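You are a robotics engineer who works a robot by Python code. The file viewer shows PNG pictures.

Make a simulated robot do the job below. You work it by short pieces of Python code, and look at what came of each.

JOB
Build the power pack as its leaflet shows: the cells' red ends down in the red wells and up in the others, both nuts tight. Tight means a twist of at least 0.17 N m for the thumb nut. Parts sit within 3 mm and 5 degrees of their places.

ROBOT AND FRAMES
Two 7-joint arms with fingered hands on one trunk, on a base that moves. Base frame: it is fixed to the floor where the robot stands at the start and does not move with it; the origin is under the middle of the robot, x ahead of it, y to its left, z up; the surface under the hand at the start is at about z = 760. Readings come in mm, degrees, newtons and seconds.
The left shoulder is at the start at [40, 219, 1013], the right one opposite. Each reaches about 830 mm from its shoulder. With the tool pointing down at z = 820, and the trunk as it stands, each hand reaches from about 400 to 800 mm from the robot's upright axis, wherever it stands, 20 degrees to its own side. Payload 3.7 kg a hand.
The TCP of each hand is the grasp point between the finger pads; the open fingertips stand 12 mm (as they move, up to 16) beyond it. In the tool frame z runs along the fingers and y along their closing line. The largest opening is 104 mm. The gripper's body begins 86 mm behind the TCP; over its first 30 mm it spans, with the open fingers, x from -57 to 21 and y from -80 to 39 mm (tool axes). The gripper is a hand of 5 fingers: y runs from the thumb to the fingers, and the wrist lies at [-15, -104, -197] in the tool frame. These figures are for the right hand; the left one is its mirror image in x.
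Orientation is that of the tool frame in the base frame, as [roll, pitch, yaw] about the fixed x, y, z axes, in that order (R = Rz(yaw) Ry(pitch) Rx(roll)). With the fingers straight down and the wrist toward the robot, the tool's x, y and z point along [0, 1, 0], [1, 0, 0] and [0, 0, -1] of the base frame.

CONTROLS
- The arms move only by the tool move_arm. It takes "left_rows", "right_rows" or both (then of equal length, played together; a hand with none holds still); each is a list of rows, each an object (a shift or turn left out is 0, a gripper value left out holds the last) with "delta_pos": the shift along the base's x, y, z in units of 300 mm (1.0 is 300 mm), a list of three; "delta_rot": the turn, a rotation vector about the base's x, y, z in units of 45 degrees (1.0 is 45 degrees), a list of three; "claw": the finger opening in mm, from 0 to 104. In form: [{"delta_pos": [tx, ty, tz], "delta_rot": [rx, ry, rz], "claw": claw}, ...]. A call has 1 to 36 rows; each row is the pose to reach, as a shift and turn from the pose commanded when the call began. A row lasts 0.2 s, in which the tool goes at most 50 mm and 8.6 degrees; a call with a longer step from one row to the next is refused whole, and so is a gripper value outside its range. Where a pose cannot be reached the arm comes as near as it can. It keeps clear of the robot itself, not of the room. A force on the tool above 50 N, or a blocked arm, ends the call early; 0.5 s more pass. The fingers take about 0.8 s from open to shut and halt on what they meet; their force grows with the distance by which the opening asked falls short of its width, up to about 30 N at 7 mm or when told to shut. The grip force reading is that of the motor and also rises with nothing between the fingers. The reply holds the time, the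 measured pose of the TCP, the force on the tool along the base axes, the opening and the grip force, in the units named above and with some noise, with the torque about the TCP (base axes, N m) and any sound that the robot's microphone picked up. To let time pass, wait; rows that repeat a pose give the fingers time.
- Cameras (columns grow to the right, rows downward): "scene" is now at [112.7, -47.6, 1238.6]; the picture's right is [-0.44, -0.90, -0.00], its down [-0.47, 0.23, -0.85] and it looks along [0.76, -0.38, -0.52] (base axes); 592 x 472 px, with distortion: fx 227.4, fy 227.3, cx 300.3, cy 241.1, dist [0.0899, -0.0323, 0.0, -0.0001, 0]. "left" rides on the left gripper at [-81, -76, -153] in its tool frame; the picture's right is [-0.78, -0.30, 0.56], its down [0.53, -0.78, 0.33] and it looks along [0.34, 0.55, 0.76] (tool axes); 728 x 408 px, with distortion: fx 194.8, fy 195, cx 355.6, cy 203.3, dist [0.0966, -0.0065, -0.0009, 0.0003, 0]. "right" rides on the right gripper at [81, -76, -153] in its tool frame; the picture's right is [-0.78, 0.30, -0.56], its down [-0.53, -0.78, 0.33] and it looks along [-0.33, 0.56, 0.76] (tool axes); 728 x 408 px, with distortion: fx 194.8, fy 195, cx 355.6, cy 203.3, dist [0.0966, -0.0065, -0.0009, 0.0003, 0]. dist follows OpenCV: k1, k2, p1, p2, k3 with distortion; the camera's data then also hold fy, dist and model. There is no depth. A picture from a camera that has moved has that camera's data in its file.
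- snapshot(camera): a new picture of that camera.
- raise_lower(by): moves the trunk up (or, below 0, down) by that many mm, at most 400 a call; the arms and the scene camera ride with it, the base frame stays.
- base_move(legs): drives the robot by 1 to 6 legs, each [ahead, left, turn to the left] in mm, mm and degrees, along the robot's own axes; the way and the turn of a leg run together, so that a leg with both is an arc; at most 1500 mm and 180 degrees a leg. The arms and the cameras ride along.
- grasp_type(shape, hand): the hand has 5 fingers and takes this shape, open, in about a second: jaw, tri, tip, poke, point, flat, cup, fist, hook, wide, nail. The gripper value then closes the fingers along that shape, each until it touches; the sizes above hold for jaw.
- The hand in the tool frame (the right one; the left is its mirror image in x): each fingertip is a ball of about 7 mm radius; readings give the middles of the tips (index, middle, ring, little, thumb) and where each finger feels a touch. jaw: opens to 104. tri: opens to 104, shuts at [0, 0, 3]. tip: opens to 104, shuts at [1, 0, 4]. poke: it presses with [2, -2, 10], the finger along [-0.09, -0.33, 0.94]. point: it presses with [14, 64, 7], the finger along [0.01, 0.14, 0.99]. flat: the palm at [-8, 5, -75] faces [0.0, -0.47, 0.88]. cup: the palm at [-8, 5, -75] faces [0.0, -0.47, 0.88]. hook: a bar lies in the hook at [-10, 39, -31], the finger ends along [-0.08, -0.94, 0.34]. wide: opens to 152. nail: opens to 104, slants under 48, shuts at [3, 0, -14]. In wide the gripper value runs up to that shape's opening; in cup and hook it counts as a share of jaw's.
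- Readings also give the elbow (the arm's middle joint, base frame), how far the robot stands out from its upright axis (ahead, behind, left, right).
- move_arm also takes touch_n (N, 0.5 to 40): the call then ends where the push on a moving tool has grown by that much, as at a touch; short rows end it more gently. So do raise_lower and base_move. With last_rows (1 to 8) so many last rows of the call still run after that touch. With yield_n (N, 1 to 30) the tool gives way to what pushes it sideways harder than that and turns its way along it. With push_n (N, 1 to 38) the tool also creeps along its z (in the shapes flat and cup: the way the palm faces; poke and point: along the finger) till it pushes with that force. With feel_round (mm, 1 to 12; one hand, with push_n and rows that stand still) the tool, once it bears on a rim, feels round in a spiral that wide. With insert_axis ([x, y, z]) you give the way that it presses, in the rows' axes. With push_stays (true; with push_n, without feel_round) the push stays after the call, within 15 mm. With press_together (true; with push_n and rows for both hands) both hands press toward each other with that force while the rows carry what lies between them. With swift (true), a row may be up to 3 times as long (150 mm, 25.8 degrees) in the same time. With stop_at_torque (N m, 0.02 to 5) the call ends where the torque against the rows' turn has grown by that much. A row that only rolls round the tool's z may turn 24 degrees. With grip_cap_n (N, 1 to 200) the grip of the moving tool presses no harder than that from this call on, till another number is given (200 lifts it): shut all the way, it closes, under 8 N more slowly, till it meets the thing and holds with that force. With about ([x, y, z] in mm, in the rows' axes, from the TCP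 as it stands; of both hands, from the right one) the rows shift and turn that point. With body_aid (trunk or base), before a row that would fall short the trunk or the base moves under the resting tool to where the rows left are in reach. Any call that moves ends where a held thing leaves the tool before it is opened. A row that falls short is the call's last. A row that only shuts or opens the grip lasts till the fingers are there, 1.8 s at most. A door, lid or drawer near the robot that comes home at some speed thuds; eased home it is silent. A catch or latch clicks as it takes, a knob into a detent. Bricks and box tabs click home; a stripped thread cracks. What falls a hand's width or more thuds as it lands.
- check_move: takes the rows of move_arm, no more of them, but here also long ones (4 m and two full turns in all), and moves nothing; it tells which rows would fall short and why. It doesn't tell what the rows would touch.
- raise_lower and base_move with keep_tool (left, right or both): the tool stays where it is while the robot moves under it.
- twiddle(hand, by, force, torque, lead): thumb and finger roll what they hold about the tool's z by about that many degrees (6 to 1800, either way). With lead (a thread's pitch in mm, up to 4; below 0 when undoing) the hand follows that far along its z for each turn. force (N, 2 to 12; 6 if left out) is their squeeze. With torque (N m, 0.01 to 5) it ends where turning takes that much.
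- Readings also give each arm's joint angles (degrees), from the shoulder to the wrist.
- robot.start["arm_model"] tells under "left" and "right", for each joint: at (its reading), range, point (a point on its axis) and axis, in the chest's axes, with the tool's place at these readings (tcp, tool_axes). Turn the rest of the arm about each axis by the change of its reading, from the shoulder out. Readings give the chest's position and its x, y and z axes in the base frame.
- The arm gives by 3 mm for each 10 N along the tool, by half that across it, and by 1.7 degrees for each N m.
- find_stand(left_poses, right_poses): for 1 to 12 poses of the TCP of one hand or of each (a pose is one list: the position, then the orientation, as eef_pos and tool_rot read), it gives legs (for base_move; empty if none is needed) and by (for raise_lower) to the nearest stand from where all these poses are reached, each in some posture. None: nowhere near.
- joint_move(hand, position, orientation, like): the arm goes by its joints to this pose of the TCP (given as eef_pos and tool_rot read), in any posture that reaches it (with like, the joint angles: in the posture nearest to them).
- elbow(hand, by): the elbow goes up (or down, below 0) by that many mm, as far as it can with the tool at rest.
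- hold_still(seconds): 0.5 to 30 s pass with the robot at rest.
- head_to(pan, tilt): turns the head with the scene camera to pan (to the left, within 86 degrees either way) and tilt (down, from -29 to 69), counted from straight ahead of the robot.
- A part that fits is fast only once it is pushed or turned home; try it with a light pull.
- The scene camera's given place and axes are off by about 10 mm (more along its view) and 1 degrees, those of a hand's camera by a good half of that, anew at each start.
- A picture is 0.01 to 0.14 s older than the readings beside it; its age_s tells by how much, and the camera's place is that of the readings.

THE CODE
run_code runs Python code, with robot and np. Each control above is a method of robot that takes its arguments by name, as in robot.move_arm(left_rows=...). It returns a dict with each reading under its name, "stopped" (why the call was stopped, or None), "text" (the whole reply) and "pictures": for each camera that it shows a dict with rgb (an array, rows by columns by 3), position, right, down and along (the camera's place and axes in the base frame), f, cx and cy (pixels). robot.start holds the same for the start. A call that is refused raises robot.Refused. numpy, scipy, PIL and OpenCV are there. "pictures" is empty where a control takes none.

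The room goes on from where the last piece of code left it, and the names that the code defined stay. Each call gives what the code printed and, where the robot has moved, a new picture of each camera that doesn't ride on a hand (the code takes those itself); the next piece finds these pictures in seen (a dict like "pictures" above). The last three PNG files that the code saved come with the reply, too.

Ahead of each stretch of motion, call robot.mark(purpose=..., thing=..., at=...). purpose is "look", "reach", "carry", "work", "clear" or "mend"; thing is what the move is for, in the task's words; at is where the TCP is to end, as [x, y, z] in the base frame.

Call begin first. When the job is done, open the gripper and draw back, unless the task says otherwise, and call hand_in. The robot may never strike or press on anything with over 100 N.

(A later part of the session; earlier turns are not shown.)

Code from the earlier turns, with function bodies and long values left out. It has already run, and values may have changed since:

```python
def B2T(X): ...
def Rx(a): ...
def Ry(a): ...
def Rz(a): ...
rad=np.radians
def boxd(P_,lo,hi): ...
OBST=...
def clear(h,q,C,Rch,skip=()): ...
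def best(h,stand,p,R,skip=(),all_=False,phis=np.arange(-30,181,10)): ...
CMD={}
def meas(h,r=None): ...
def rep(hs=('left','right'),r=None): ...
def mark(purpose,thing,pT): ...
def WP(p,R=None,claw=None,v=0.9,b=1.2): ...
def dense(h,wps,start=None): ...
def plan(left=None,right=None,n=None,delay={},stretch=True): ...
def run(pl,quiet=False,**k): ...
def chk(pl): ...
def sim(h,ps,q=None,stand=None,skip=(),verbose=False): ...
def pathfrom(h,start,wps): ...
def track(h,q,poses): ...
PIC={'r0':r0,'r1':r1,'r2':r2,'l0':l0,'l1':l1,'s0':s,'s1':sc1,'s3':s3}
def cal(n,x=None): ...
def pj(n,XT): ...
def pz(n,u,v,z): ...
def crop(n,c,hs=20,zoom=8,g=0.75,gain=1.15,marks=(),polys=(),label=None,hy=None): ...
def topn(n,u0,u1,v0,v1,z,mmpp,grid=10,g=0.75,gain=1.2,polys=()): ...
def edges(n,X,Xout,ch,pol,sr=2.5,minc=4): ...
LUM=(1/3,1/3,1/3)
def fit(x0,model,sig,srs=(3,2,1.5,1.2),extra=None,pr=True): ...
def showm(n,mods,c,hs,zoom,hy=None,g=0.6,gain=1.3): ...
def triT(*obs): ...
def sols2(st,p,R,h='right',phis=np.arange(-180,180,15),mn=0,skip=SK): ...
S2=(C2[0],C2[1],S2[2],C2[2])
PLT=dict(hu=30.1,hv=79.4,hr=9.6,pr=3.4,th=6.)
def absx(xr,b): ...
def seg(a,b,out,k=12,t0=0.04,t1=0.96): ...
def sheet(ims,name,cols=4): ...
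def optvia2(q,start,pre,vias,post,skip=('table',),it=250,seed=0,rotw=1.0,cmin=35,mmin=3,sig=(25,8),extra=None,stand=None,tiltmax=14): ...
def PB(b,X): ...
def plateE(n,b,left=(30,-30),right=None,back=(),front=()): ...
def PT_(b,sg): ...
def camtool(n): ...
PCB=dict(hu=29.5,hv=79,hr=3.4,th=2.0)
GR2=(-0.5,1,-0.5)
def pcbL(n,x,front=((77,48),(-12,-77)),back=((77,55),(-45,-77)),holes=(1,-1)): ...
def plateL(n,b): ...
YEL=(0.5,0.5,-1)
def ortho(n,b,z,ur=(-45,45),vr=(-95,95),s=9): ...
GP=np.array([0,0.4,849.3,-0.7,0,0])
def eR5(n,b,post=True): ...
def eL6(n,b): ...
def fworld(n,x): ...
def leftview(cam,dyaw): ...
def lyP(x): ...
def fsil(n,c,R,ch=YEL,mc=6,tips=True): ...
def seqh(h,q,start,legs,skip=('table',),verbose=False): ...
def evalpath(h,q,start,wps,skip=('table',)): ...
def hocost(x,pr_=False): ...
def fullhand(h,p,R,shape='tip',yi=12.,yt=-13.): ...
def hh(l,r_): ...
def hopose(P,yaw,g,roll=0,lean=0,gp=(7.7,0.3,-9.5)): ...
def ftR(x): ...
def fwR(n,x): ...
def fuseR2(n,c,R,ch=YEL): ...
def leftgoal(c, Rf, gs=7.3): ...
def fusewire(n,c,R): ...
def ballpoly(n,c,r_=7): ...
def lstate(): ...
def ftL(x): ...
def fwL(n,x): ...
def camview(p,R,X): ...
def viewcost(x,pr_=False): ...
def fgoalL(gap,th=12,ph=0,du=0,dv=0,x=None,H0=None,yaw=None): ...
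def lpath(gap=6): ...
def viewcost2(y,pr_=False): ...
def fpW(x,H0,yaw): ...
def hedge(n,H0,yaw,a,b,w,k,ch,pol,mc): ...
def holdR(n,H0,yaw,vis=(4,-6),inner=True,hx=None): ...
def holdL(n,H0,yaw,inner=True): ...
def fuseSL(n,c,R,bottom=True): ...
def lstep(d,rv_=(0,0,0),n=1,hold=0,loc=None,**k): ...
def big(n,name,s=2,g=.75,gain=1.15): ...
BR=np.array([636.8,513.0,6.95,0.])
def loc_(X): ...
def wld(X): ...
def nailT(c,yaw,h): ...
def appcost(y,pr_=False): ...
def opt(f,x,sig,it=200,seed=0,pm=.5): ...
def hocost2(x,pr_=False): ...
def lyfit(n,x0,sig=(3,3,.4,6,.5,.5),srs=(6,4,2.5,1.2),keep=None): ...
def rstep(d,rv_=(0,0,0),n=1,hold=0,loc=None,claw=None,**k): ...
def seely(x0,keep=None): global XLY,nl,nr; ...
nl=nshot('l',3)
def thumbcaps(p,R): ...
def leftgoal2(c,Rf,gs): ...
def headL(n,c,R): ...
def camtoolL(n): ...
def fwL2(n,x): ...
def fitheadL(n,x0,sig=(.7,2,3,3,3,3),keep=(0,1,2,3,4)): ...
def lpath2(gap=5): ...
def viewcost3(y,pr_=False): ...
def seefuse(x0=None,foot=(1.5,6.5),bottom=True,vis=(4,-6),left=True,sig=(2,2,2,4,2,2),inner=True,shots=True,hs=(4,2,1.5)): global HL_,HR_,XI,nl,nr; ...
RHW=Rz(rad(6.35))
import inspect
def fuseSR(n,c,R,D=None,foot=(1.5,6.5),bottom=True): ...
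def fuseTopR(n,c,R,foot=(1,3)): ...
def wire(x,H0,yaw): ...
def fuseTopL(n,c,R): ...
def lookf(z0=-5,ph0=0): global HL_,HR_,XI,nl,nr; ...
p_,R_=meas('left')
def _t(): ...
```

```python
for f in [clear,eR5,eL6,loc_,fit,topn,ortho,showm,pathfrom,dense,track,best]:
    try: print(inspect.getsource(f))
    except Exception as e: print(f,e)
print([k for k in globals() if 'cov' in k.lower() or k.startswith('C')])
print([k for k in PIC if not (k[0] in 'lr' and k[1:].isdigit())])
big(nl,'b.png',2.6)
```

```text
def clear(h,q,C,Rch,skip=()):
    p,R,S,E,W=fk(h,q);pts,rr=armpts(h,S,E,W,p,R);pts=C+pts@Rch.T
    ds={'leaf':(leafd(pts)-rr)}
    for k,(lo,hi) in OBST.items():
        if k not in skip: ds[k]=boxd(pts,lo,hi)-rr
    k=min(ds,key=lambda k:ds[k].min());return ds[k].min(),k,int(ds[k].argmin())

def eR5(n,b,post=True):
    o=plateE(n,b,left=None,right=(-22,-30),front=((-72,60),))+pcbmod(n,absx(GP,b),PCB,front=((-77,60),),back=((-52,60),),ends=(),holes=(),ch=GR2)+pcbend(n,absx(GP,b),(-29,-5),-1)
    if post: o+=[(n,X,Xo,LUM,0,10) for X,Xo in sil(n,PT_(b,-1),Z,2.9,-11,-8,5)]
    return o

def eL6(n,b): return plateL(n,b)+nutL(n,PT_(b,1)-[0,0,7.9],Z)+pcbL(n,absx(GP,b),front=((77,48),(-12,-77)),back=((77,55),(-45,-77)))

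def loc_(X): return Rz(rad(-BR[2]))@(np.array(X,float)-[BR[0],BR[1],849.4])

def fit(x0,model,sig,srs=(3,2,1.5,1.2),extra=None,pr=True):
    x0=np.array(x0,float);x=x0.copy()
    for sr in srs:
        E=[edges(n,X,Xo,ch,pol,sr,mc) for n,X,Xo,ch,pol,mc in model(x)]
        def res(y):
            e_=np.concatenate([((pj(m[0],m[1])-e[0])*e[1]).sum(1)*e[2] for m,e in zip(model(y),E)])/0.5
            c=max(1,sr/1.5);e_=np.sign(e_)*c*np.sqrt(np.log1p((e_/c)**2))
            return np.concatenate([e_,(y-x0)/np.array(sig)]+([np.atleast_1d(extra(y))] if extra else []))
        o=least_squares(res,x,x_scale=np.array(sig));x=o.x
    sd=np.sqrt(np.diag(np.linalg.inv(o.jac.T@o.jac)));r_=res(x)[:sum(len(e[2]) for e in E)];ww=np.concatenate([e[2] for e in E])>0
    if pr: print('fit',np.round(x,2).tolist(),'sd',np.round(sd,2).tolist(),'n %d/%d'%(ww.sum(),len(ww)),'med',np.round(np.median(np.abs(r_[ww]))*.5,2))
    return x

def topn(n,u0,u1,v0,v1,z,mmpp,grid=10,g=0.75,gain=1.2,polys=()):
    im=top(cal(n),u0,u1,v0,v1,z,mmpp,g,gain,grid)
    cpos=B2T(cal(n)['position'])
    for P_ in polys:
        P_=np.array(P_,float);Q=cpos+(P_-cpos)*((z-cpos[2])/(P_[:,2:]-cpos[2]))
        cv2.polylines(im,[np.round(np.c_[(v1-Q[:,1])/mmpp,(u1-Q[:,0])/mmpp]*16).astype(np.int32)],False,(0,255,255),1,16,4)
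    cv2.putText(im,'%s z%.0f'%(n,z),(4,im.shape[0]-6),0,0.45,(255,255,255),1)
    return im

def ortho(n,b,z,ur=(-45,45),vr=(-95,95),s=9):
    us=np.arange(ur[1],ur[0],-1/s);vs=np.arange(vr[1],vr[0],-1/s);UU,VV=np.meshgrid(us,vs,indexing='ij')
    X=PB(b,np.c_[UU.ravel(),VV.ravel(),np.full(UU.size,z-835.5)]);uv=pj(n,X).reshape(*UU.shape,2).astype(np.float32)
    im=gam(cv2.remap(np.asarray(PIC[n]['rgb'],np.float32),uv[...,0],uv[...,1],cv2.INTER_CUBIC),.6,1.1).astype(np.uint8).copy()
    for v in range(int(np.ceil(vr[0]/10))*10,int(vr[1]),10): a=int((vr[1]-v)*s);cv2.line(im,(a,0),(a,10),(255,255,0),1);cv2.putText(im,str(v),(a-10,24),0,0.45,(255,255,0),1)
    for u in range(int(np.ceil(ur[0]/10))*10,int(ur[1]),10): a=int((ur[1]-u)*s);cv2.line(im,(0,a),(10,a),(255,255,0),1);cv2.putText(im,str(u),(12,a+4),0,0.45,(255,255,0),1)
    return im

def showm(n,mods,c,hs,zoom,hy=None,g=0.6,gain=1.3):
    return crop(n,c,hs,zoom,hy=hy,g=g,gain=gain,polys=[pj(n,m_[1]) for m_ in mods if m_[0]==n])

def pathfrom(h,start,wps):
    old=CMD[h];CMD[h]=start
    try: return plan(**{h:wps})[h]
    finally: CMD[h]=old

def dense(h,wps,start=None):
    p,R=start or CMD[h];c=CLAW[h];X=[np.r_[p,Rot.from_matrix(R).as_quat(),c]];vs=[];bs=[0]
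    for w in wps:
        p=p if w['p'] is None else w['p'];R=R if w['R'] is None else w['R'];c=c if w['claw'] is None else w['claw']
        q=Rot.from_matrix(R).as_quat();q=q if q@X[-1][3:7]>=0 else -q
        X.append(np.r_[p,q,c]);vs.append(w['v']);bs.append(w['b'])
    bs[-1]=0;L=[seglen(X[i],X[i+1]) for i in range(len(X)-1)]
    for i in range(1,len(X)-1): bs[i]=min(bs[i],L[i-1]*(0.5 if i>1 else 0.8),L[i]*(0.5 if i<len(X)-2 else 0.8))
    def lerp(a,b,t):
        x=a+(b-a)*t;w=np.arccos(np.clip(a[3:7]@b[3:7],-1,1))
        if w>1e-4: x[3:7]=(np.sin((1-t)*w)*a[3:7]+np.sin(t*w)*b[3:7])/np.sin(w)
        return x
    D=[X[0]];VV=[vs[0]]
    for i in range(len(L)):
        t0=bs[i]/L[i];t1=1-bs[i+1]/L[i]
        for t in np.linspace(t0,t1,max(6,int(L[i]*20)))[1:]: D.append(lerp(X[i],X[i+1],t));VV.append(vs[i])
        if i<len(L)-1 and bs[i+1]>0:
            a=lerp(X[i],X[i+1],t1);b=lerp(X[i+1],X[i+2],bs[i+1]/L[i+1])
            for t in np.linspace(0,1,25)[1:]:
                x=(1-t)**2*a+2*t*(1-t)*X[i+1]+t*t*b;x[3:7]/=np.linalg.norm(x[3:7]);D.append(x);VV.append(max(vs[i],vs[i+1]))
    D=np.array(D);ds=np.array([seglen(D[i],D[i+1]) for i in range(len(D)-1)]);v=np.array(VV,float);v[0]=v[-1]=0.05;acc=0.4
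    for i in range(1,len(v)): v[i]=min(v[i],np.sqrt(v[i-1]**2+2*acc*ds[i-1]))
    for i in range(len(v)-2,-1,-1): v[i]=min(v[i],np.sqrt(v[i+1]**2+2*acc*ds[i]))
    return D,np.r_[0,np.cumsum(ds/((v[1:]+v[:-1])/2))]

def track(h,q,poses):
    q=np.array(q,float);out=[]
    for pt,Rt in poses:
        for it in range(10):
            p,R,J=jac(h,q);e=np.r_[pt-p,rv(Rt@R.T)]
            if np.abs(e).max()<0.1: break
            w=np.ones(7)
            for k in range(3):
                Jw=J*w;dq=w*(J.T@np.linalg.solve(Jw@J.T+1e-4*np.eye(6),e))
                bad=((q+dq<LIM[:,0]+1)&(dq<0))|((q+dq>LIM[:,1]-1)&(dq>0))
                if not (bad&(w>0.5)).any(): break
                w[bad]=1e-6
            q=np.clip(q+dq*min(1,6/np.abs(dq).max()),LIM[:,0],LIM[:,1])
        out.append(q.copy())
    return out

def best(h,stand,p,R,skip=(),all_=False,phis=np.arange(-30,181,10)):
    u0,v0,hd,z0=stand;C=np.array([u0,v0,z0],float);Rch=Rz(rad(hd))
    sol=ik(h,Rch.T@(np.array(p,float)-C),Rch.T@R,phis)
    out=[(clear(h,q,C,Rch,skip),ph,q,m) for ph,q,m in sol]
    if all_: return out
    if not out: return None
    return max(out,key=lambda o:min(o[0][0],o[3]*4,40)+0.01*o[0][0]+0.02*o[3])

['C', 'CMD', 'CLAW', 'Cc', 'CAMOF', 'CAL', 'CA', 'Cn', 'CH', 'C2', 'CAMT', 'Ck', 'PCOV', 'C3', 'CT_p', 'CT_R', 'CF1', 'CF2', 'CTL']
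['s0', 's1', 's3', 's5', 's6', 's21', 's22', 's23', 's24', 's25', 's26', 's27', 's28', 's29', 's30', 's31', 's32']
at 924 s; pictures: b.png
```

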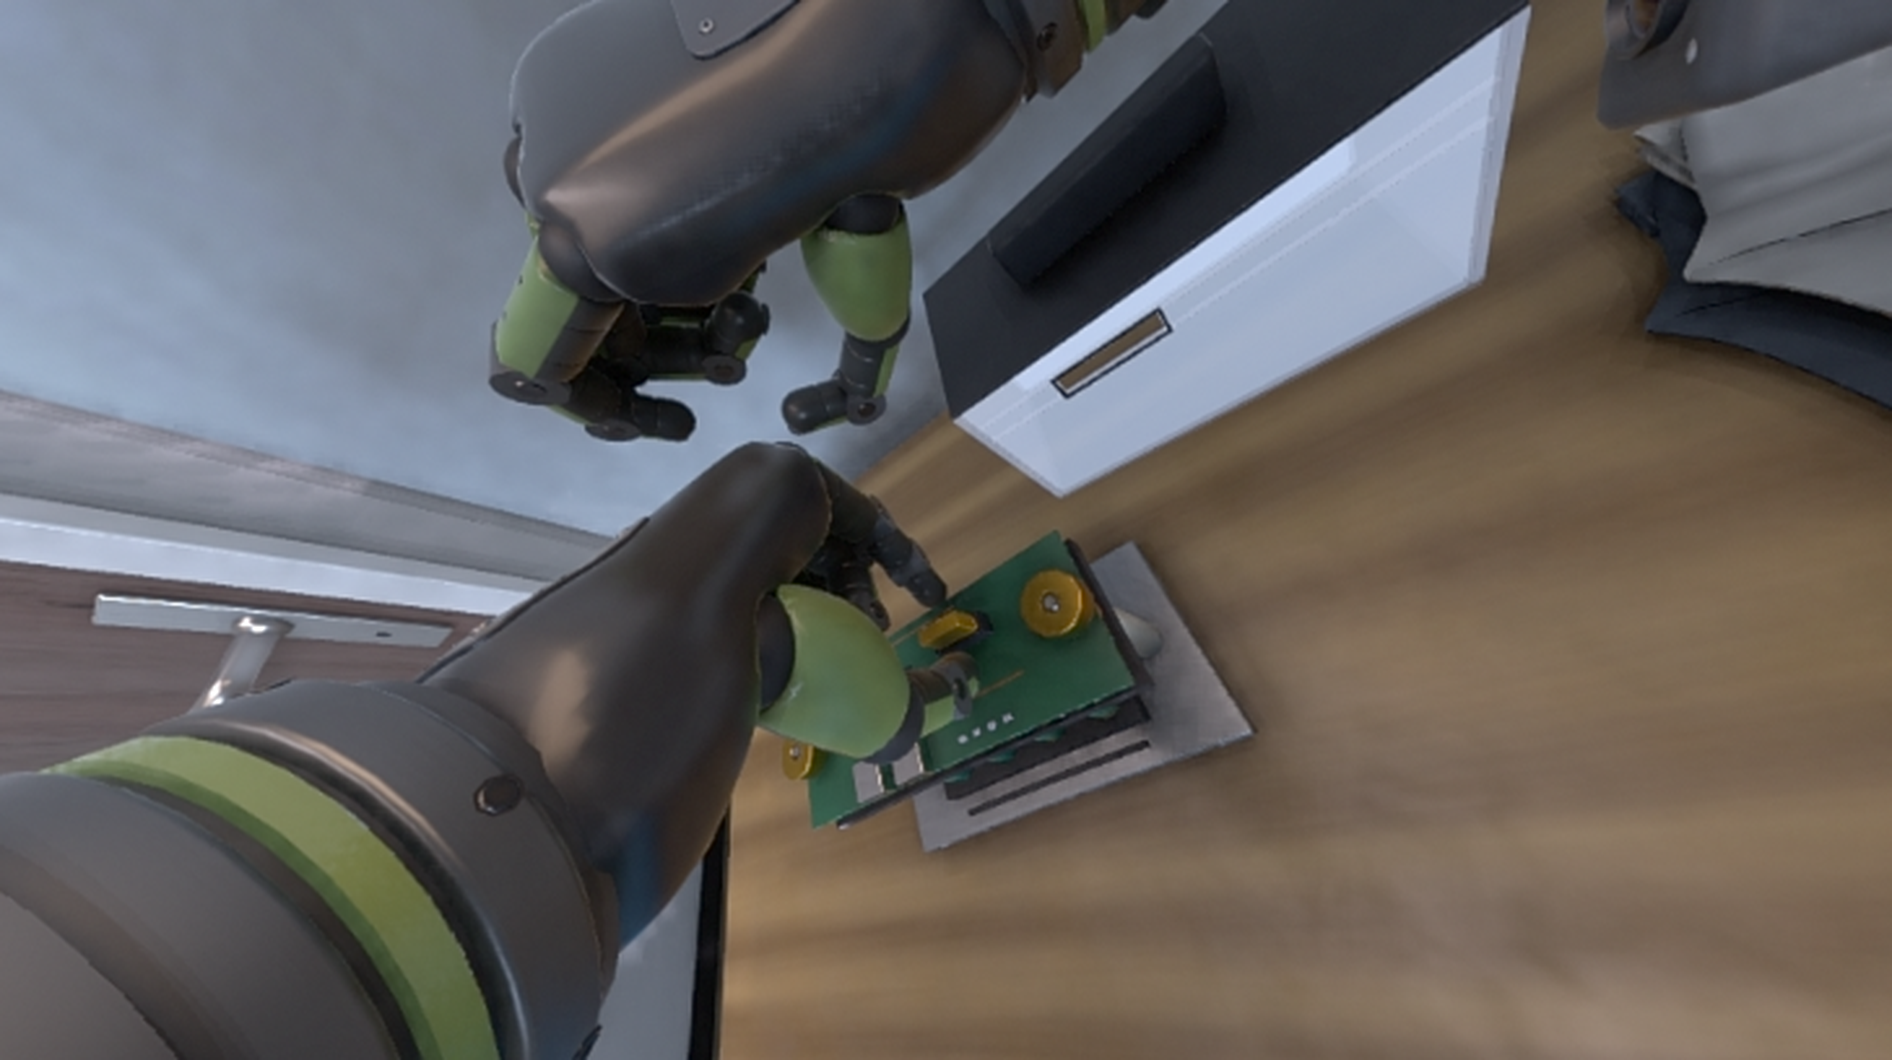

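```python
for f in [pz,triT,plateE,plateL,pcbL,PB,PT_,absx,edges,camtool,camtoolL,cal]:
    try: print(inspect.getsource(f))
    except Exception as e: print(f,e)
print('PCB',PCB,'GP',GP,'BR',BR)
def _t():
    q=lambda x,y:((x+.5)/2.6-.5,(y+.5)/2.6-.5)
    for nm,uv,z in [('cov bFL',q(1060,497),760),('cov bFR',q(1484,282),760),('cov tFL',q(952,419),867),('cov tBL',q(923,293),867),('cov tFR',q(1530,5),867),('base FL',q(927,852),762),('base FR',q(1255,734),762),('base BR',q(1132,541),764),('ribL',q(969,812),766),('ribR',q(1149,745),766)]:
        X=pz(nl,uv,z);print(nm,X,loc_(np.ravel(X)))
_t()
```

```text
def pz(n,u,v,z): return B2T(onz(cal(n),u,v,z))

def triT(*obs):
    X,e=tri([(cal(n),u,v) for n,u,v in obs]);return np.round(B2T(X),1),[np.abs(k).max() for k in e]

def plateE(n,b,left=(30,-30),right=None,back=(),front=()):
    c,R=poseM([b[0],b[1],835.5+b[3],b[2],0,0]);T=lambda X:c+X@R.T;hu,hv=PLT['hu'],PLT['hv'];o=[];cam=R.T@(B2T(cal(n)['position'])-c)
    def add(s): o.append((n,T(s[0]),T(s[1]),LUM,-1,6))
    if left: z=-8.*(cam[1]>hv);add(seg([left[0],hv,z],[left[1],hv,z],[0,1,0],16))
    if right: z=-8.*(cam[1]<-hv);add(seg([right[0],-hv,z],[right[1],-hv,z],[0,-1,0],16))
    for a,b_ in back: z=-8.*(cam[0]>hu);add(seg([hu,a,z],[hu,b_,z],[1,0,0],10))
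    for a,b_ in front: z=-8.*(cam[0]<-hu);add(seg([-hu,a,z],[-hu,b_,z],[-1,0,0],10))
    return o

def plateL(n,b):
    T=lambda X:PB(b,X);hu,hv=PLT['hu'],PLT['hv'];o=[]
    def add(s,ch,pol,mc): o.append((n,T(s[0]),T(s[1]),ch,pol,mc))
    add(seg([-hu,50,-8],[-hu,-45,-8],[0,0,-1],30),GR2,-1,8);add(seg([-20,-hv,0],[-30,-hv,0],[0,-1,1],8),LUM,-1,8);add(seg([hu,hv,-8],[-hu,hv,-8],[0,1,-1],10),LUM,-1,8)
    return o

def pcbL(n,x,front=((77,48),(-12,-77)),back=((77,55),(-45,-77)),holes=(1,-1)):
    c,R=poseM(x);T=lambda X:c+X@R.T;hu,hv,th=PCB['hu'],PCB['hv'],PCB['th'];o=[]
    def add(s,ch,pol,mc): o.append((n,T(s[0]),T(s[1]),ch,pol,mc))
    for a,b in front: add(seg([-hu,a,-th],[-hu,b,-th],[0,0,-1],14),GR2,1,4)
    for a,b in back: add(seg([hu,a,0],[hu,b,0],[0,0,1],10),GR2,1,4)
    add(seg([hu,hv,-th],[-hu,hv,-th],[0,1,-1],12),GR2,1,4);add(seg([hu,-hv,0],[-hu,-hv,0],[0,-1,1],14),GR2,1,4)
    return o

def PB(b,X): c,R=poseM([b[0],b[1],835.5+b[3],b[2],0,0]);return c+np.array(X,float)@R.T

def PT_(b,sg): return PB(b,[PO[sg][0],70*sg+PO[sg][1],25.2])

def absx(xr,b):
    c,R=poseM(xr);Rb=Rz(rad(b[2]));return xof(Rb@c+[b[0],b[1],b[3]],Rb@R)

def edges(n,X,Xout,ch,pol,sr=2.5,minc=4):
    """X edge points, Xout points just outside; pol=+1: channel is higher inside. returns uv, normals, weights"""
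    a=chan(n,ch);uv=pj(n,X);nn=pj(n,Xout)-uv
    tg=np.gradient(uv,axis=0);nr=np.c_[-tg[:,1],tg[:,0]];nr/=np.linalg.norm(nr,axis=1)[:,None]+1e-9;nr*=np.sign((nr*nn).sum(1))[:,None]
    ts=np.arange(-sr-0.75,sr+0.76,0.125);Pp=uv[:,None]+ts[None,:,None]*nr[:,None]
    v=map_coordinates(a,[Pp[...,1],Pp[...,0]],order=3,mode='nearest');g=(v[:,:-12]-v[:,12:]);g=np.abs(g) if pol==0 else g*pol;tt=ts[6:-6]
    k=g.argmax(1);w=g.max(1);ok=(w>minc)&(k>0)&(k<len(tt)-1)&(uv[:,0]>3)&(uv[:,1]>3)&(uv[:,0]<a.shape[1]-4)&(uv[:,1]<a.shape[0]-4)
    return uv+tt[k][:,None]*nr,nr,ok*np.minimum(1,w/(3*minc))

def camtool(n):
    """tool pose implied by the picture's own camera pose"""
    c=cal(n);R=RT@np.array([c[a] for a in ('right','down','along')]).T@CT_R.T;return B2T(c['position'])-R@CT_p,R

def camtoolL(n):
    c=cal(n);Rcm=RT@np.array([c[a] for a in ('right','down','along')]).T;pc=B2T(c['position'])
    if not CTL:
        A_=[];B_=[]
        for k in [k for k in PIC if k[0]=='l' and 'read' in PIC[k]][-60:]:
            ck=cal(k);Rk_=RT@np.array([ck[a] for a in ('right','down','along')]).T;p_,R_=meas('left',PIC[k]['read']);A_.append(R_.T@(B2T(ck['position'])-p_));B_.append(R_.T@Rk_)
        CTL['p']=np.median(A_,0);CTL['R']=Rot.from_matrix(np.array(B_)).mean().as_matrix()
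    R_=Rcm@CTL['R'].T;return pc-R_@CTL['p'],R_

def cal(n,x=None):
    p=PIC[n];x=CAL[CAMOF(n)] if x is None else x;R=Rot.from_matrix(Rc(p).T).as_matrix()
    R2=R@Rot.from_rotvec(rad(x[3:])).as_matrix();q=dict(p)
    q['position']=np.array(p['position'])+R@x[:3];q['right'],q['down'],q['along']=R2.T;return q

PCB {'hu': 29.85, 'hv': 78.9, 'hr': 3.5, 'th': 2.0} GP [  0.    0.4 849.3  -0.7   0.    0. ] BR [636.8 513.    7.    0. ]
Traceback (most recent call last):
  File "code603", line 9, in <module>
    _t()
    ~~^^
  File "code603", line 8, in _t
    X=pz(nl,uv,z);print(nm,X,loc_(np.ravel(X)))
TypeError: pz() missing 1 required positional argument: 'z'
at 924 s; pictures: none, as the robot has not moved
```

```python
print(PLT)
def _t():
    q=lambda x,y:((x+.5)/2.6-.5,(y+.5)/2.6-.5)
    for nm,uv,z in [('cov bFL',q(1060,497),760),('cov bFR',q(1484,282),760),('cov tFL',q(952,419),867),('cov tBL',q(923,293),867),('cov tFR',q(1530,5),867),('base FL',q(927,852),762),('base FR',q(1255,734),762),('base BR',q(1132,541),764),('ribL',q(969,812),766),('ribR',q(1149,745),766)]:
        X=pz(nl,*uv,z);print(nm,X,loc_(np.ravel(X)))
    sheet([crop(nl,(415,265),85,10,g=.6,gain=1.25,hy=75)],'a.png',1)
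    sheet([crop(nl,(475,100),130,7,g=.9,gain=1.0,hy=100)],'b.png',1)
_t()
```

```text
{'hu': 30.1, 'hv': 79.4, 'hr': 9.6, 'pr': 3.4, 'th': 8.0}
cov bFL [742.7 462.2 760. ] [ 99.  -63.3 -89.4]
cov bFR [738.5 287.8 760. ] [  73.7 -235.9  -89.4]
cov tFL [738.6 460.1 867. ] [ 94.6 -64.9  17.6]
cov tBL [824.5 459.2 867. ] [179.8 -76.1  17.6]
cov tFR [734.5 289.9 867. ] [  70.  -233.2   17.6]
base FL [582.6 600.1 762. ] [-43.3  93.1 -87.4]
base FR [604.1 422.4 762. ] [-43.4 -86.  -87.4]
base BR [697.3 434.2 764. ] [ 50.5 -85.6 -85.4]
ribL [596.1 564.  766. ] [-34.2  55.6 -83.4]
ribR [607.3 461.6 766. ] [-35.5 -47.5 -83.4]
at 924 s; pictures: a.png, b.png
```

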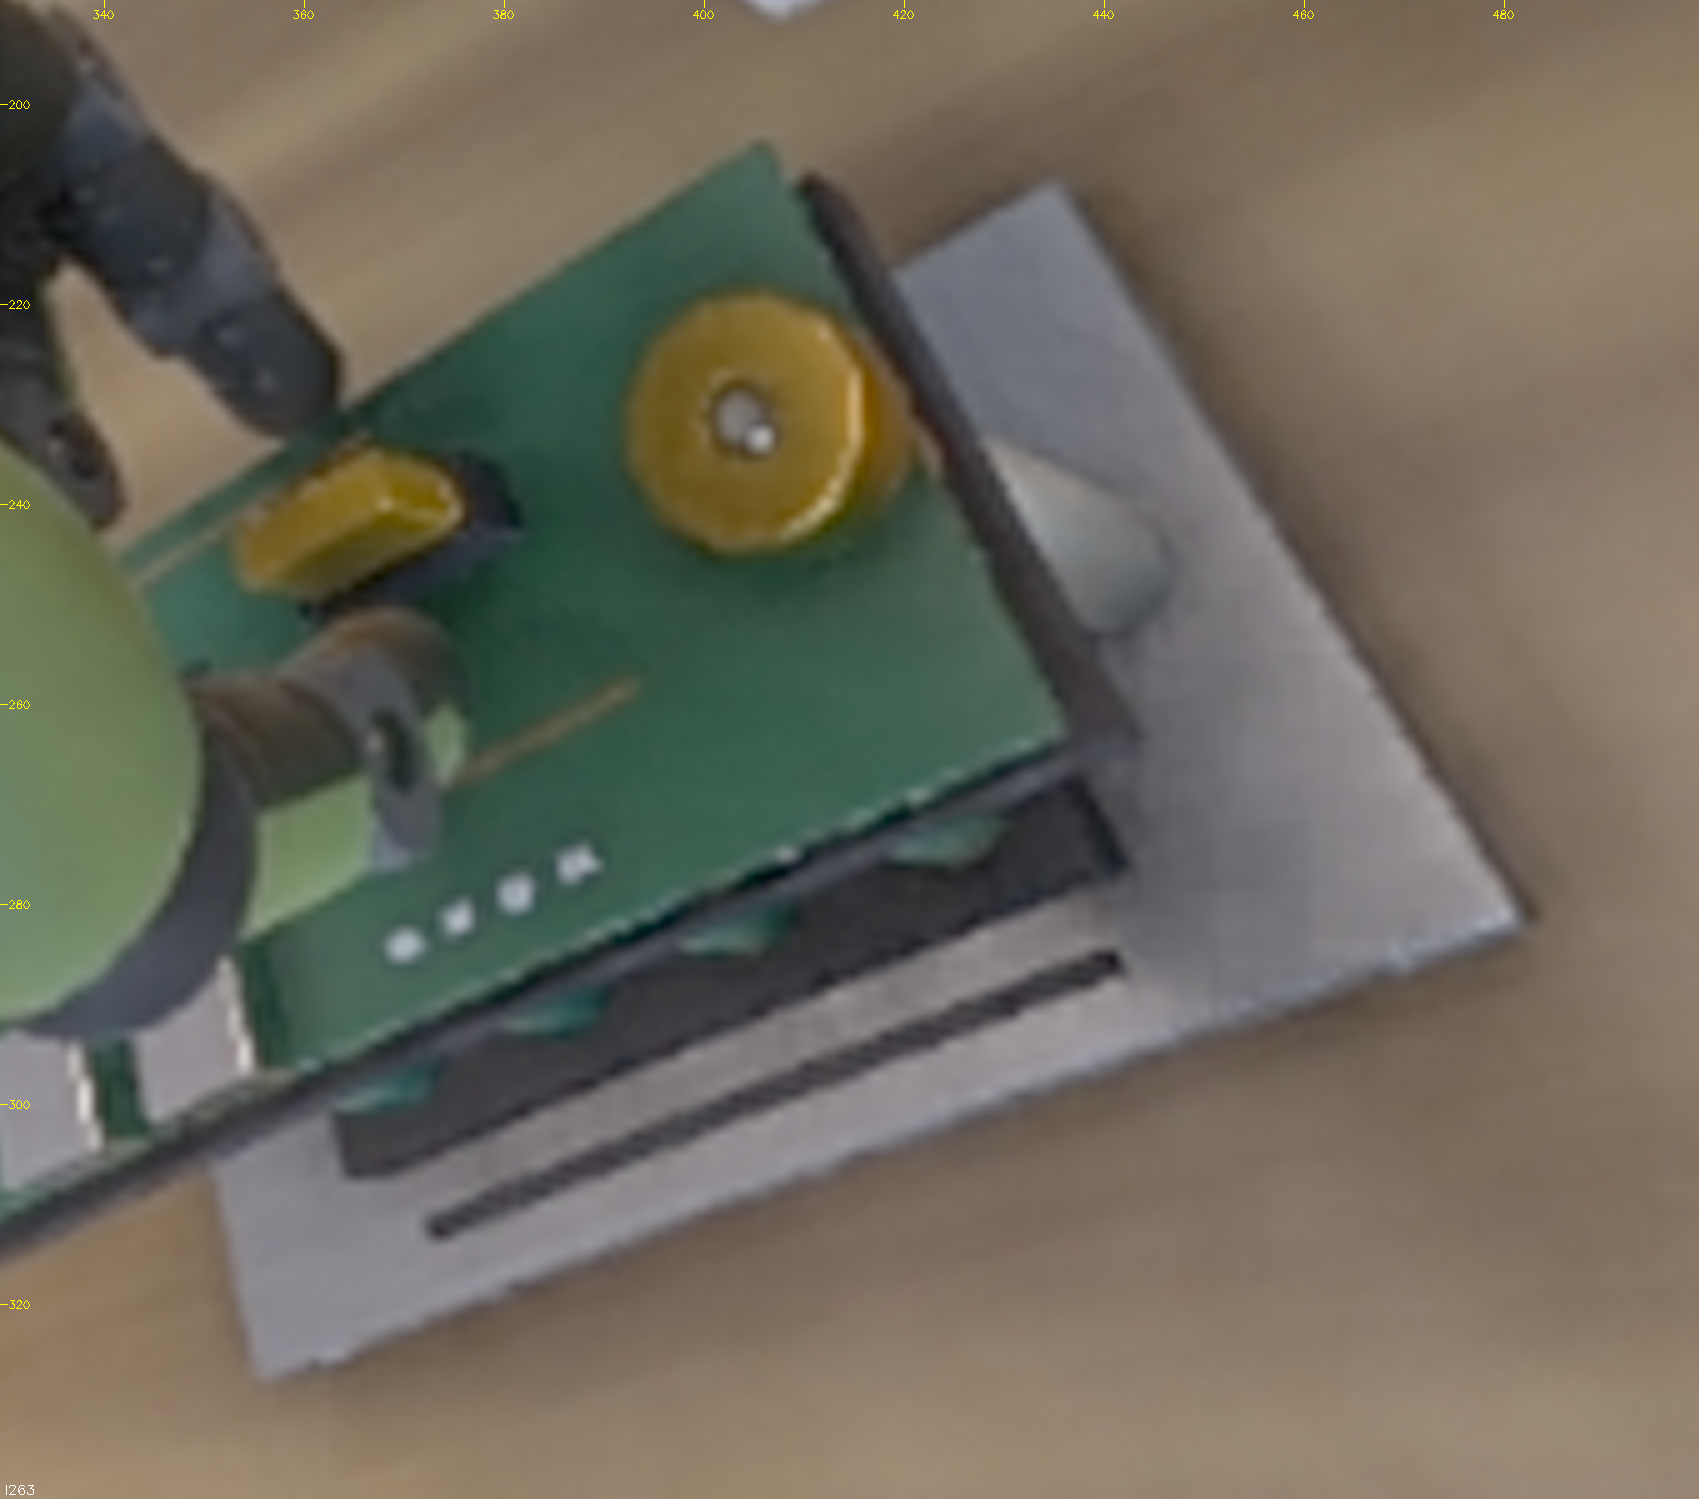

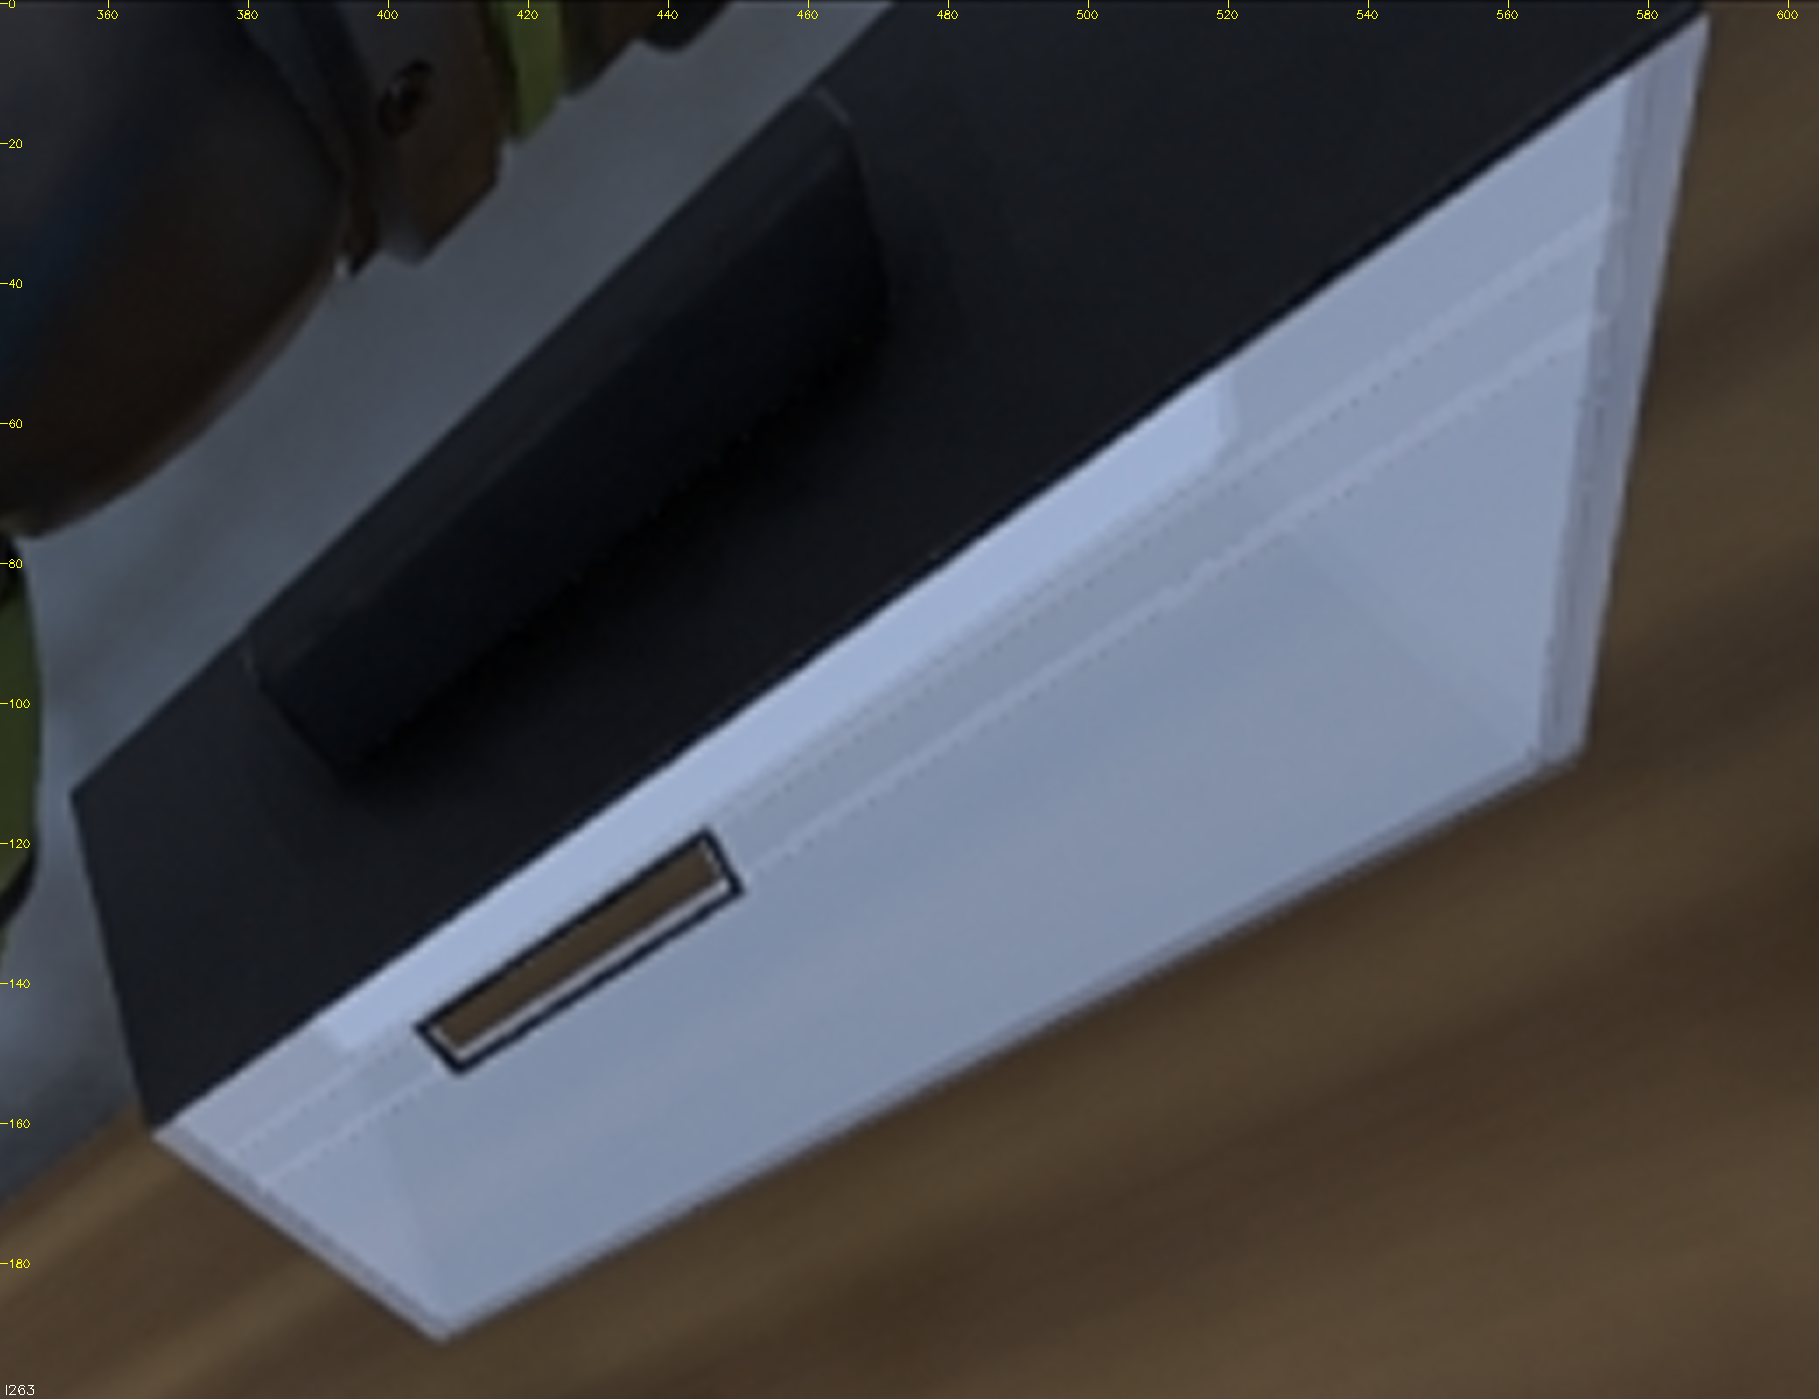

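```python
def _t():
    last=None
    for k in PIC:
        if k[0]=='l' and k[1:].isdigit() and int(k[1:])>120:
            c=B2T(PIC[k]['position'])
            if last is None or np.linalg.norm(c-last)>25:
                s=''
                if 'read' in PIC[k]:
                    p,R=meas('left',PIC[k]['read']);s='t %.0f TCP %s z %s y %s q %s'%(PIC[k]['read']['time_s'],p.round(0),R[:,2].round(2).tolist(),R[:,1].round(2).tolist(),np.round(PIC[k]['read']['left_joint angles']).astype(int).tolist())
                print(k,c.round(0),s);last=c
_t()
```

```text
l121 [372. 594. 944.] t 365 TCP [545. 646. 892.] z [0.67, -0.05, -0.74] y [0.72, -0.23, 0.66] q [46, 29, -45, 50, 134, -40, -99]
l123 [371. 637. 943.] t 387 TCP [544. 689. 890.] z [0.67, -0.06, -0.74] y [0.72, -0.23, 0.66] q [46, 30, -45, 52, 134, -40, -99]
l131 [378. 595. 944.] t 414 TCP [550. 648. 890.] z [0.67, -0.05, -0.74] y [0.71, -0.24, 0.66] q [46, 29, -45, 51, 134, -40, -99]
l137 [372. 639. 941.] t 429 TCP [544. 692. 889.] z [0.67, -0.06, -0.74] y [0.71, -0.23, 0.66] q [46, 30, -45, 52, 134, -40, -99]
l150 [374. 595. 944.] t 461 TCP [548. 648. 891.] z [0.67, -0.06, -0.74] y [0.71, -0.24, 0.66] q [46, 30, -45, 52, 134, -40, -98]
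l154 [374. 639. 944.] t 500 TCP [548. 691. 889.] z [0.67, -0.06, -0.74] y [0.71, -0.24, 0.66] q [46, 30, -45, 52, 134, -40, -98]
l202 [445. 673. 939.] t 814 TCP [626. 675. 886.] z [0.62, -0.25, -0.75] y [0.62, -0.43, 0.66] q [51, 14, -50, 42, 130, -48, -102]
l204 [ 431.  509. 1080.] t 816 TCP [564. 443. 965.] z [0.17, -0.37, -0.91] y [0.54, -0.74, 0.4] q [67, 16, -78, 81, 113, -46, -50]
l207 [432. 401. 987.] t 825 TCP [569. 333. 877.] z [0.2, -0.41, -0.89] y [0.56, -0.7, 0.44] q [57, 6, -86, 78, 104, -30, -47]
l210 [ 527.  391. 1015.] t 832 TCP [629. 476. 881.] z [0.22, -0.01, -0.97] y [0.97, 0.09, 0.22] q [55, 6, -78, 84, 20, -55, 50]
l218 [ 526.  393. 1048.] t 848 TCP [623. 476. 909.] z [0.18, -0.02, -0.98] y [0.98, 0.06, 0.17] q [58, 6, -76, 86, 27, -60, 45]
l219 [ 432.  592. 1113.] t 852 TCP [ 580.  687. 1038.] z [0.61, 0.05, -0.79] y [0.79, 0.07, 0.61] q [58, 38, -64, 101, 27, -31, 42]
l229 [388. 368. 975.] t 875 TCP [537. 469. 917.] z [0.67, 0.1, -0.73] y [0.73, 0.06, 0.68] q [21, 18, -65, 113, -32, -44, 56]
l230 [416. 323. 941.] t 876 TCP [541. 462. 915.] z [0.66, 0.38, -0.65] y [0.67, 0.09, 0.74] q [14, 8, -67, 106, -58, -54, 58]
l238 [ 555.  378. 1005.] t 890 TCP [647. 486. 880.] z [0.22, 0.11, -0.97] y [0.96, 0.15, 0.23] q [65, 1, -91, 79, 19, -58, 63]
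l253 [ 585.  381. 1016.] t 902 TCP [650. 488. 875.] z [0.01, 0.11, -0.99] y [0.99, 0.16, 0.03] q [68, -5, -89, 68, 35, -62, 51]
at 924 s; pictures: none, as the robot has not moved
```

```python
def _t():
    ims=[]
    for n in ('l228','l229','l237','l240','r227','r231','r238'):
        X=PB(BR,[[-45,0,-68]]);c=pj(n,X)[0];print(n,c,B2T(PIC[n]['position']))
        ims.append(crop(n,c,80,4,g=.6,gain=1.25))
    sheet(ims,'a.png',3)
_t()
```

```text
l228 [729.6 374.3] [ 432.7  592.5 1113.2]
l229 [415.8 307.8] [387.6 368.2 974.6]
l237 [438.8 299.6] [418.7 321.4 954.5]
l240 [416.9 324. ] [ 552.3  384.6 1002.6]
r227 [287.2 237.5] [ 564.6  421.7 1010.9]
r231 [285.7 240. ] [ 561.6  423.8 1013. ]
r238 [411.1 290.5] [ 612.6  440.  1054.7]
at 924 s; pictures: a.png
```

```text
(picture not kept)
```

```python
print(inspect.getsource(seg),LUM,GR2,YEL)
RB=(1,0,-1)
def bT(b,X): return np.array([b[0],b[1],760.])+np.array(X,float)@Rz(rad(b[2])).T+([0,0,b[3]] if len(b)>3 else 0)
def baseE(n,b,D,front=(-85,85),left=None,right=None,back=None,rib=(-46,46),topf=None):
    hu,hv,t,ru,rw,rh,rl=D;o=[];cam=Rz(rad(-b[2]))@(B2T(cal(n)['position'])-[b[0],b[1],760])
    def add(s,ch=RB,pol=-1,mc=4): o.append((n,bT(b,s[0]),bT(b,s[1]),ch,pol,mc))
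    if front: z=t*(cam[0]>-hu);add(seg([-hu,front[0],z],[-hu,front[1],z],[-1,0,0],24))
    if topf: add(seg([-hu,topf[0],t],[-hu,topf[1],t],[-1,0,0],10),LUM,1,5)
    if left: z=t*(cam[1]<hv);add(seg([left[0],hv,z],[left[1],hv,z],[0,1,0],10))
    if right: z=t*(cam[1]>-hv);add(seg([right[0],-hv,z],[right[1],-hv,z],[0,-1,0],12))
    if back: z=t*(cam[0]<hu);add(seg([hu,back[0],z],[hu,back[1],z],[1,0,0],6))
    if rib:
        f=cam[0]<-ru
        add(seg([-ru,rib[0],t+rh*(not f)],[-ru,rib[1],t+rh*(not f)],[-1,0,0],14),LUM,-1,8)
        if cam[0]>-120: add(seg([-ru+rw,rib[0],t+rh*f],[-ru+rw,rib[1],t+rh*f],[1,0,0],14),LUM,-1,8)
    return o
def _t():
    cfg={'l263':dict(left=(-42,-25),right=(-42,42),back=(-85,-68)),'l240':dict(left=(-42,-15),right=(-42,42),back=(-85,-68)),'l237':dict(left=(-42,-5),right=(-42,42),back=(-85,-72),topf=(-85,-50)),'l229':dict(left=(-42,-5),right=(-42,42),back=(-85,-72),topf=(-85,-50)),'r227':dict(left=(-42,-20),front=(-70,85))}
    ns=list(cfg)
    def model(x): return sum([baseE(n,[x[7]+x[10+3*i],x[8]+x[11+3*i],x[9],x[12+3*i]],x[:7],**cfg[n]) for i,n in enumerate(ns)],[])
    x=fit([46.5,89,9,39,3,2.5,51,637,513,7]+[0]*15,model,[2,2,2,2,1,1.5,.01,2,2,1]+[1.2,1.2,1]*5,srs=(4,3,2,1.3))
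    m=model(x)
    sheet([showm(n,m,pj(n,PB(BR,[[-25,0,-68]]))[0],80,4) for n in ns],'a.png',3)
    return x
XBASE=_t()
```

```text
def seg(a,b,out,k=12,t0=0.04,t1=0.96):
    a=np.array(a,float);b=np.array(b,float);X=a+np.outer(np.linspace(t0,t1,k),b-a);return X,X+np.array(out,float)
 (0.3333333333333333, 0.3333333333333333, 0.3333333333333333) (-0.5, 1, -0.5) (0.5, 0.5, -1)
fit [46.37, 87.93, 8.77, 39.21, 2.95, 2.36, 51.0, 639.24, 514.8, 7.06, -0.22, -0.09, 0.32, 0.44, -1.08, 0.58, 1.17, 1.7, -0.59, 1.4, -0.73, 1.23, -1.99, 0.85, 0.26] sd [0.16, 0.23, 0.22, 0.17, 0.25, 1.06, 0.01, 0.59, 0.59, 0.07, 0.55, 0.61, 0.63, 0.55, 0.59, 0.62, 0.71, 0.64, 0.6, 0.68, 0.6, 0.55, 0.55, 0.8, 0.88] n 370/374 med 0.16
at 924 s; pictures: a.png
```

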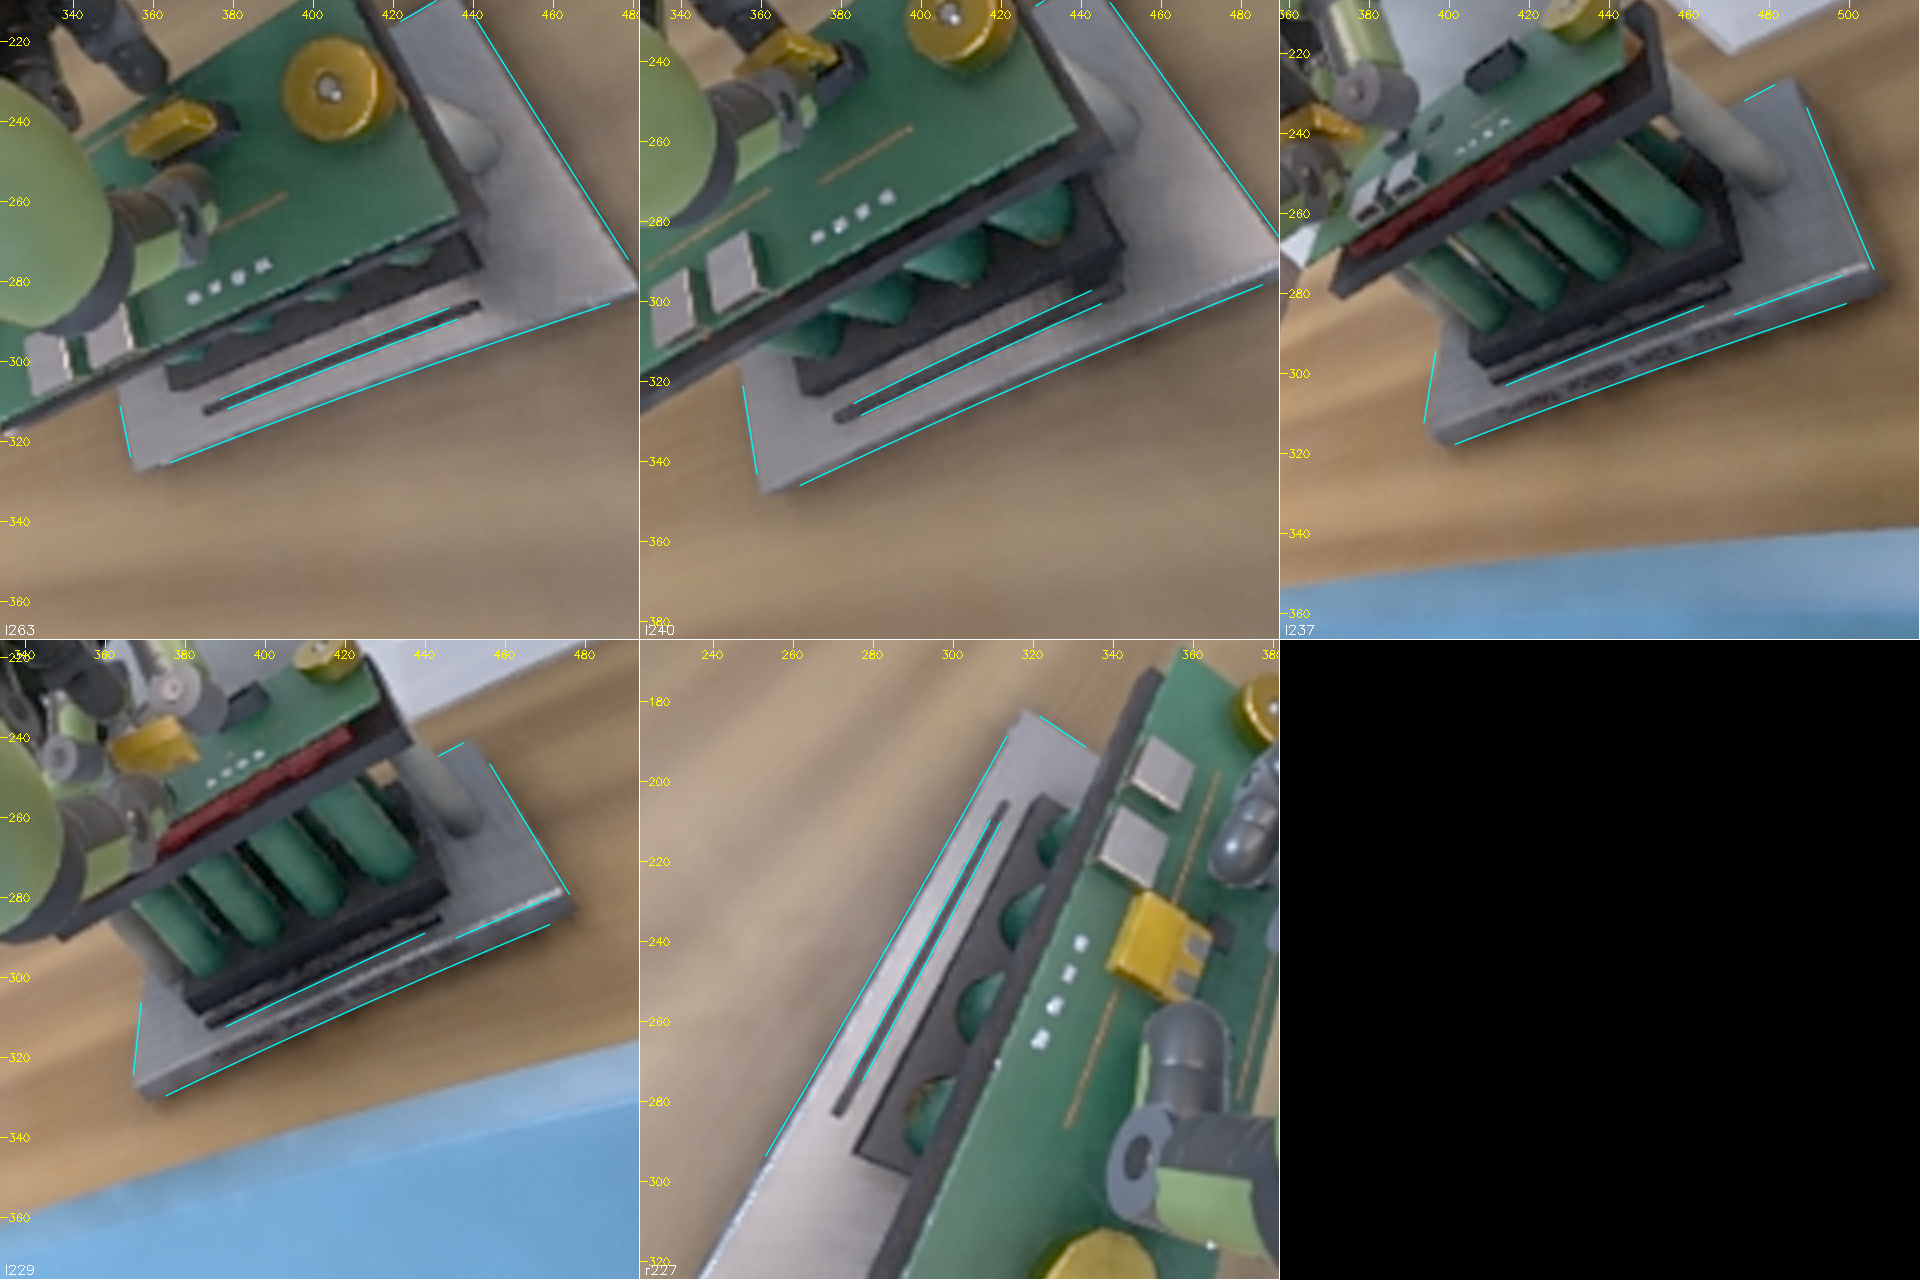

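```python
BD=list(XBASE[:7]);BB=np.array([638.3,515.,7.06,0])
def cT(x,X):
    """x: u,v,z of the bottom's centre, yaw, rx, ry"""
    R=Rz(rad(x[3]))@Rx(rad(x[4]))@Ry(rad(x[5]));return np.array(x[:3])+np.array(X,float)@R.T
def covwire(x,D):
    hu,hv,Hw,Ht=D[:4];r=lambda z:[[-hu,-hv,z],[-hu,hv,z],[hu,hv,z],[hu,-hv,z],[-hu,-hv,z]]
    dn=lambda L:np.concatenate([np.linspace(a,b,8) for a,b in zip(L[:-1],L[1:])])
    return [cT(x,dn(np.array(l,float))) for l in (r(0),r(Hw),r(Ht),[[-hu,-hv,0],[-hu,-hv,Ht]],[[-hu,hv,0],[-hu,hv,Ht]],[[hu,hv,0],[hu,hv,Ht]],[[hu,-hv,0],[hu,-hv,Ht]])]
def _t():
    ns=['l263','l240','l239','l237','l229']
    x=[784.3,374.7,760,-1,0,0];D=[43,86.5,103,106]
    ims=[crop(n,pj(n,[[760,375,830]])[0],150,3,g=.7,gain=1.1,hy=110,polys=[pj(n,l) for l in covwire(x,D)]) for n in ns+['l228']]
    sheet(ims,'a.png',2)
_t()
```

```text
at 924 s; pictures: a.png
```

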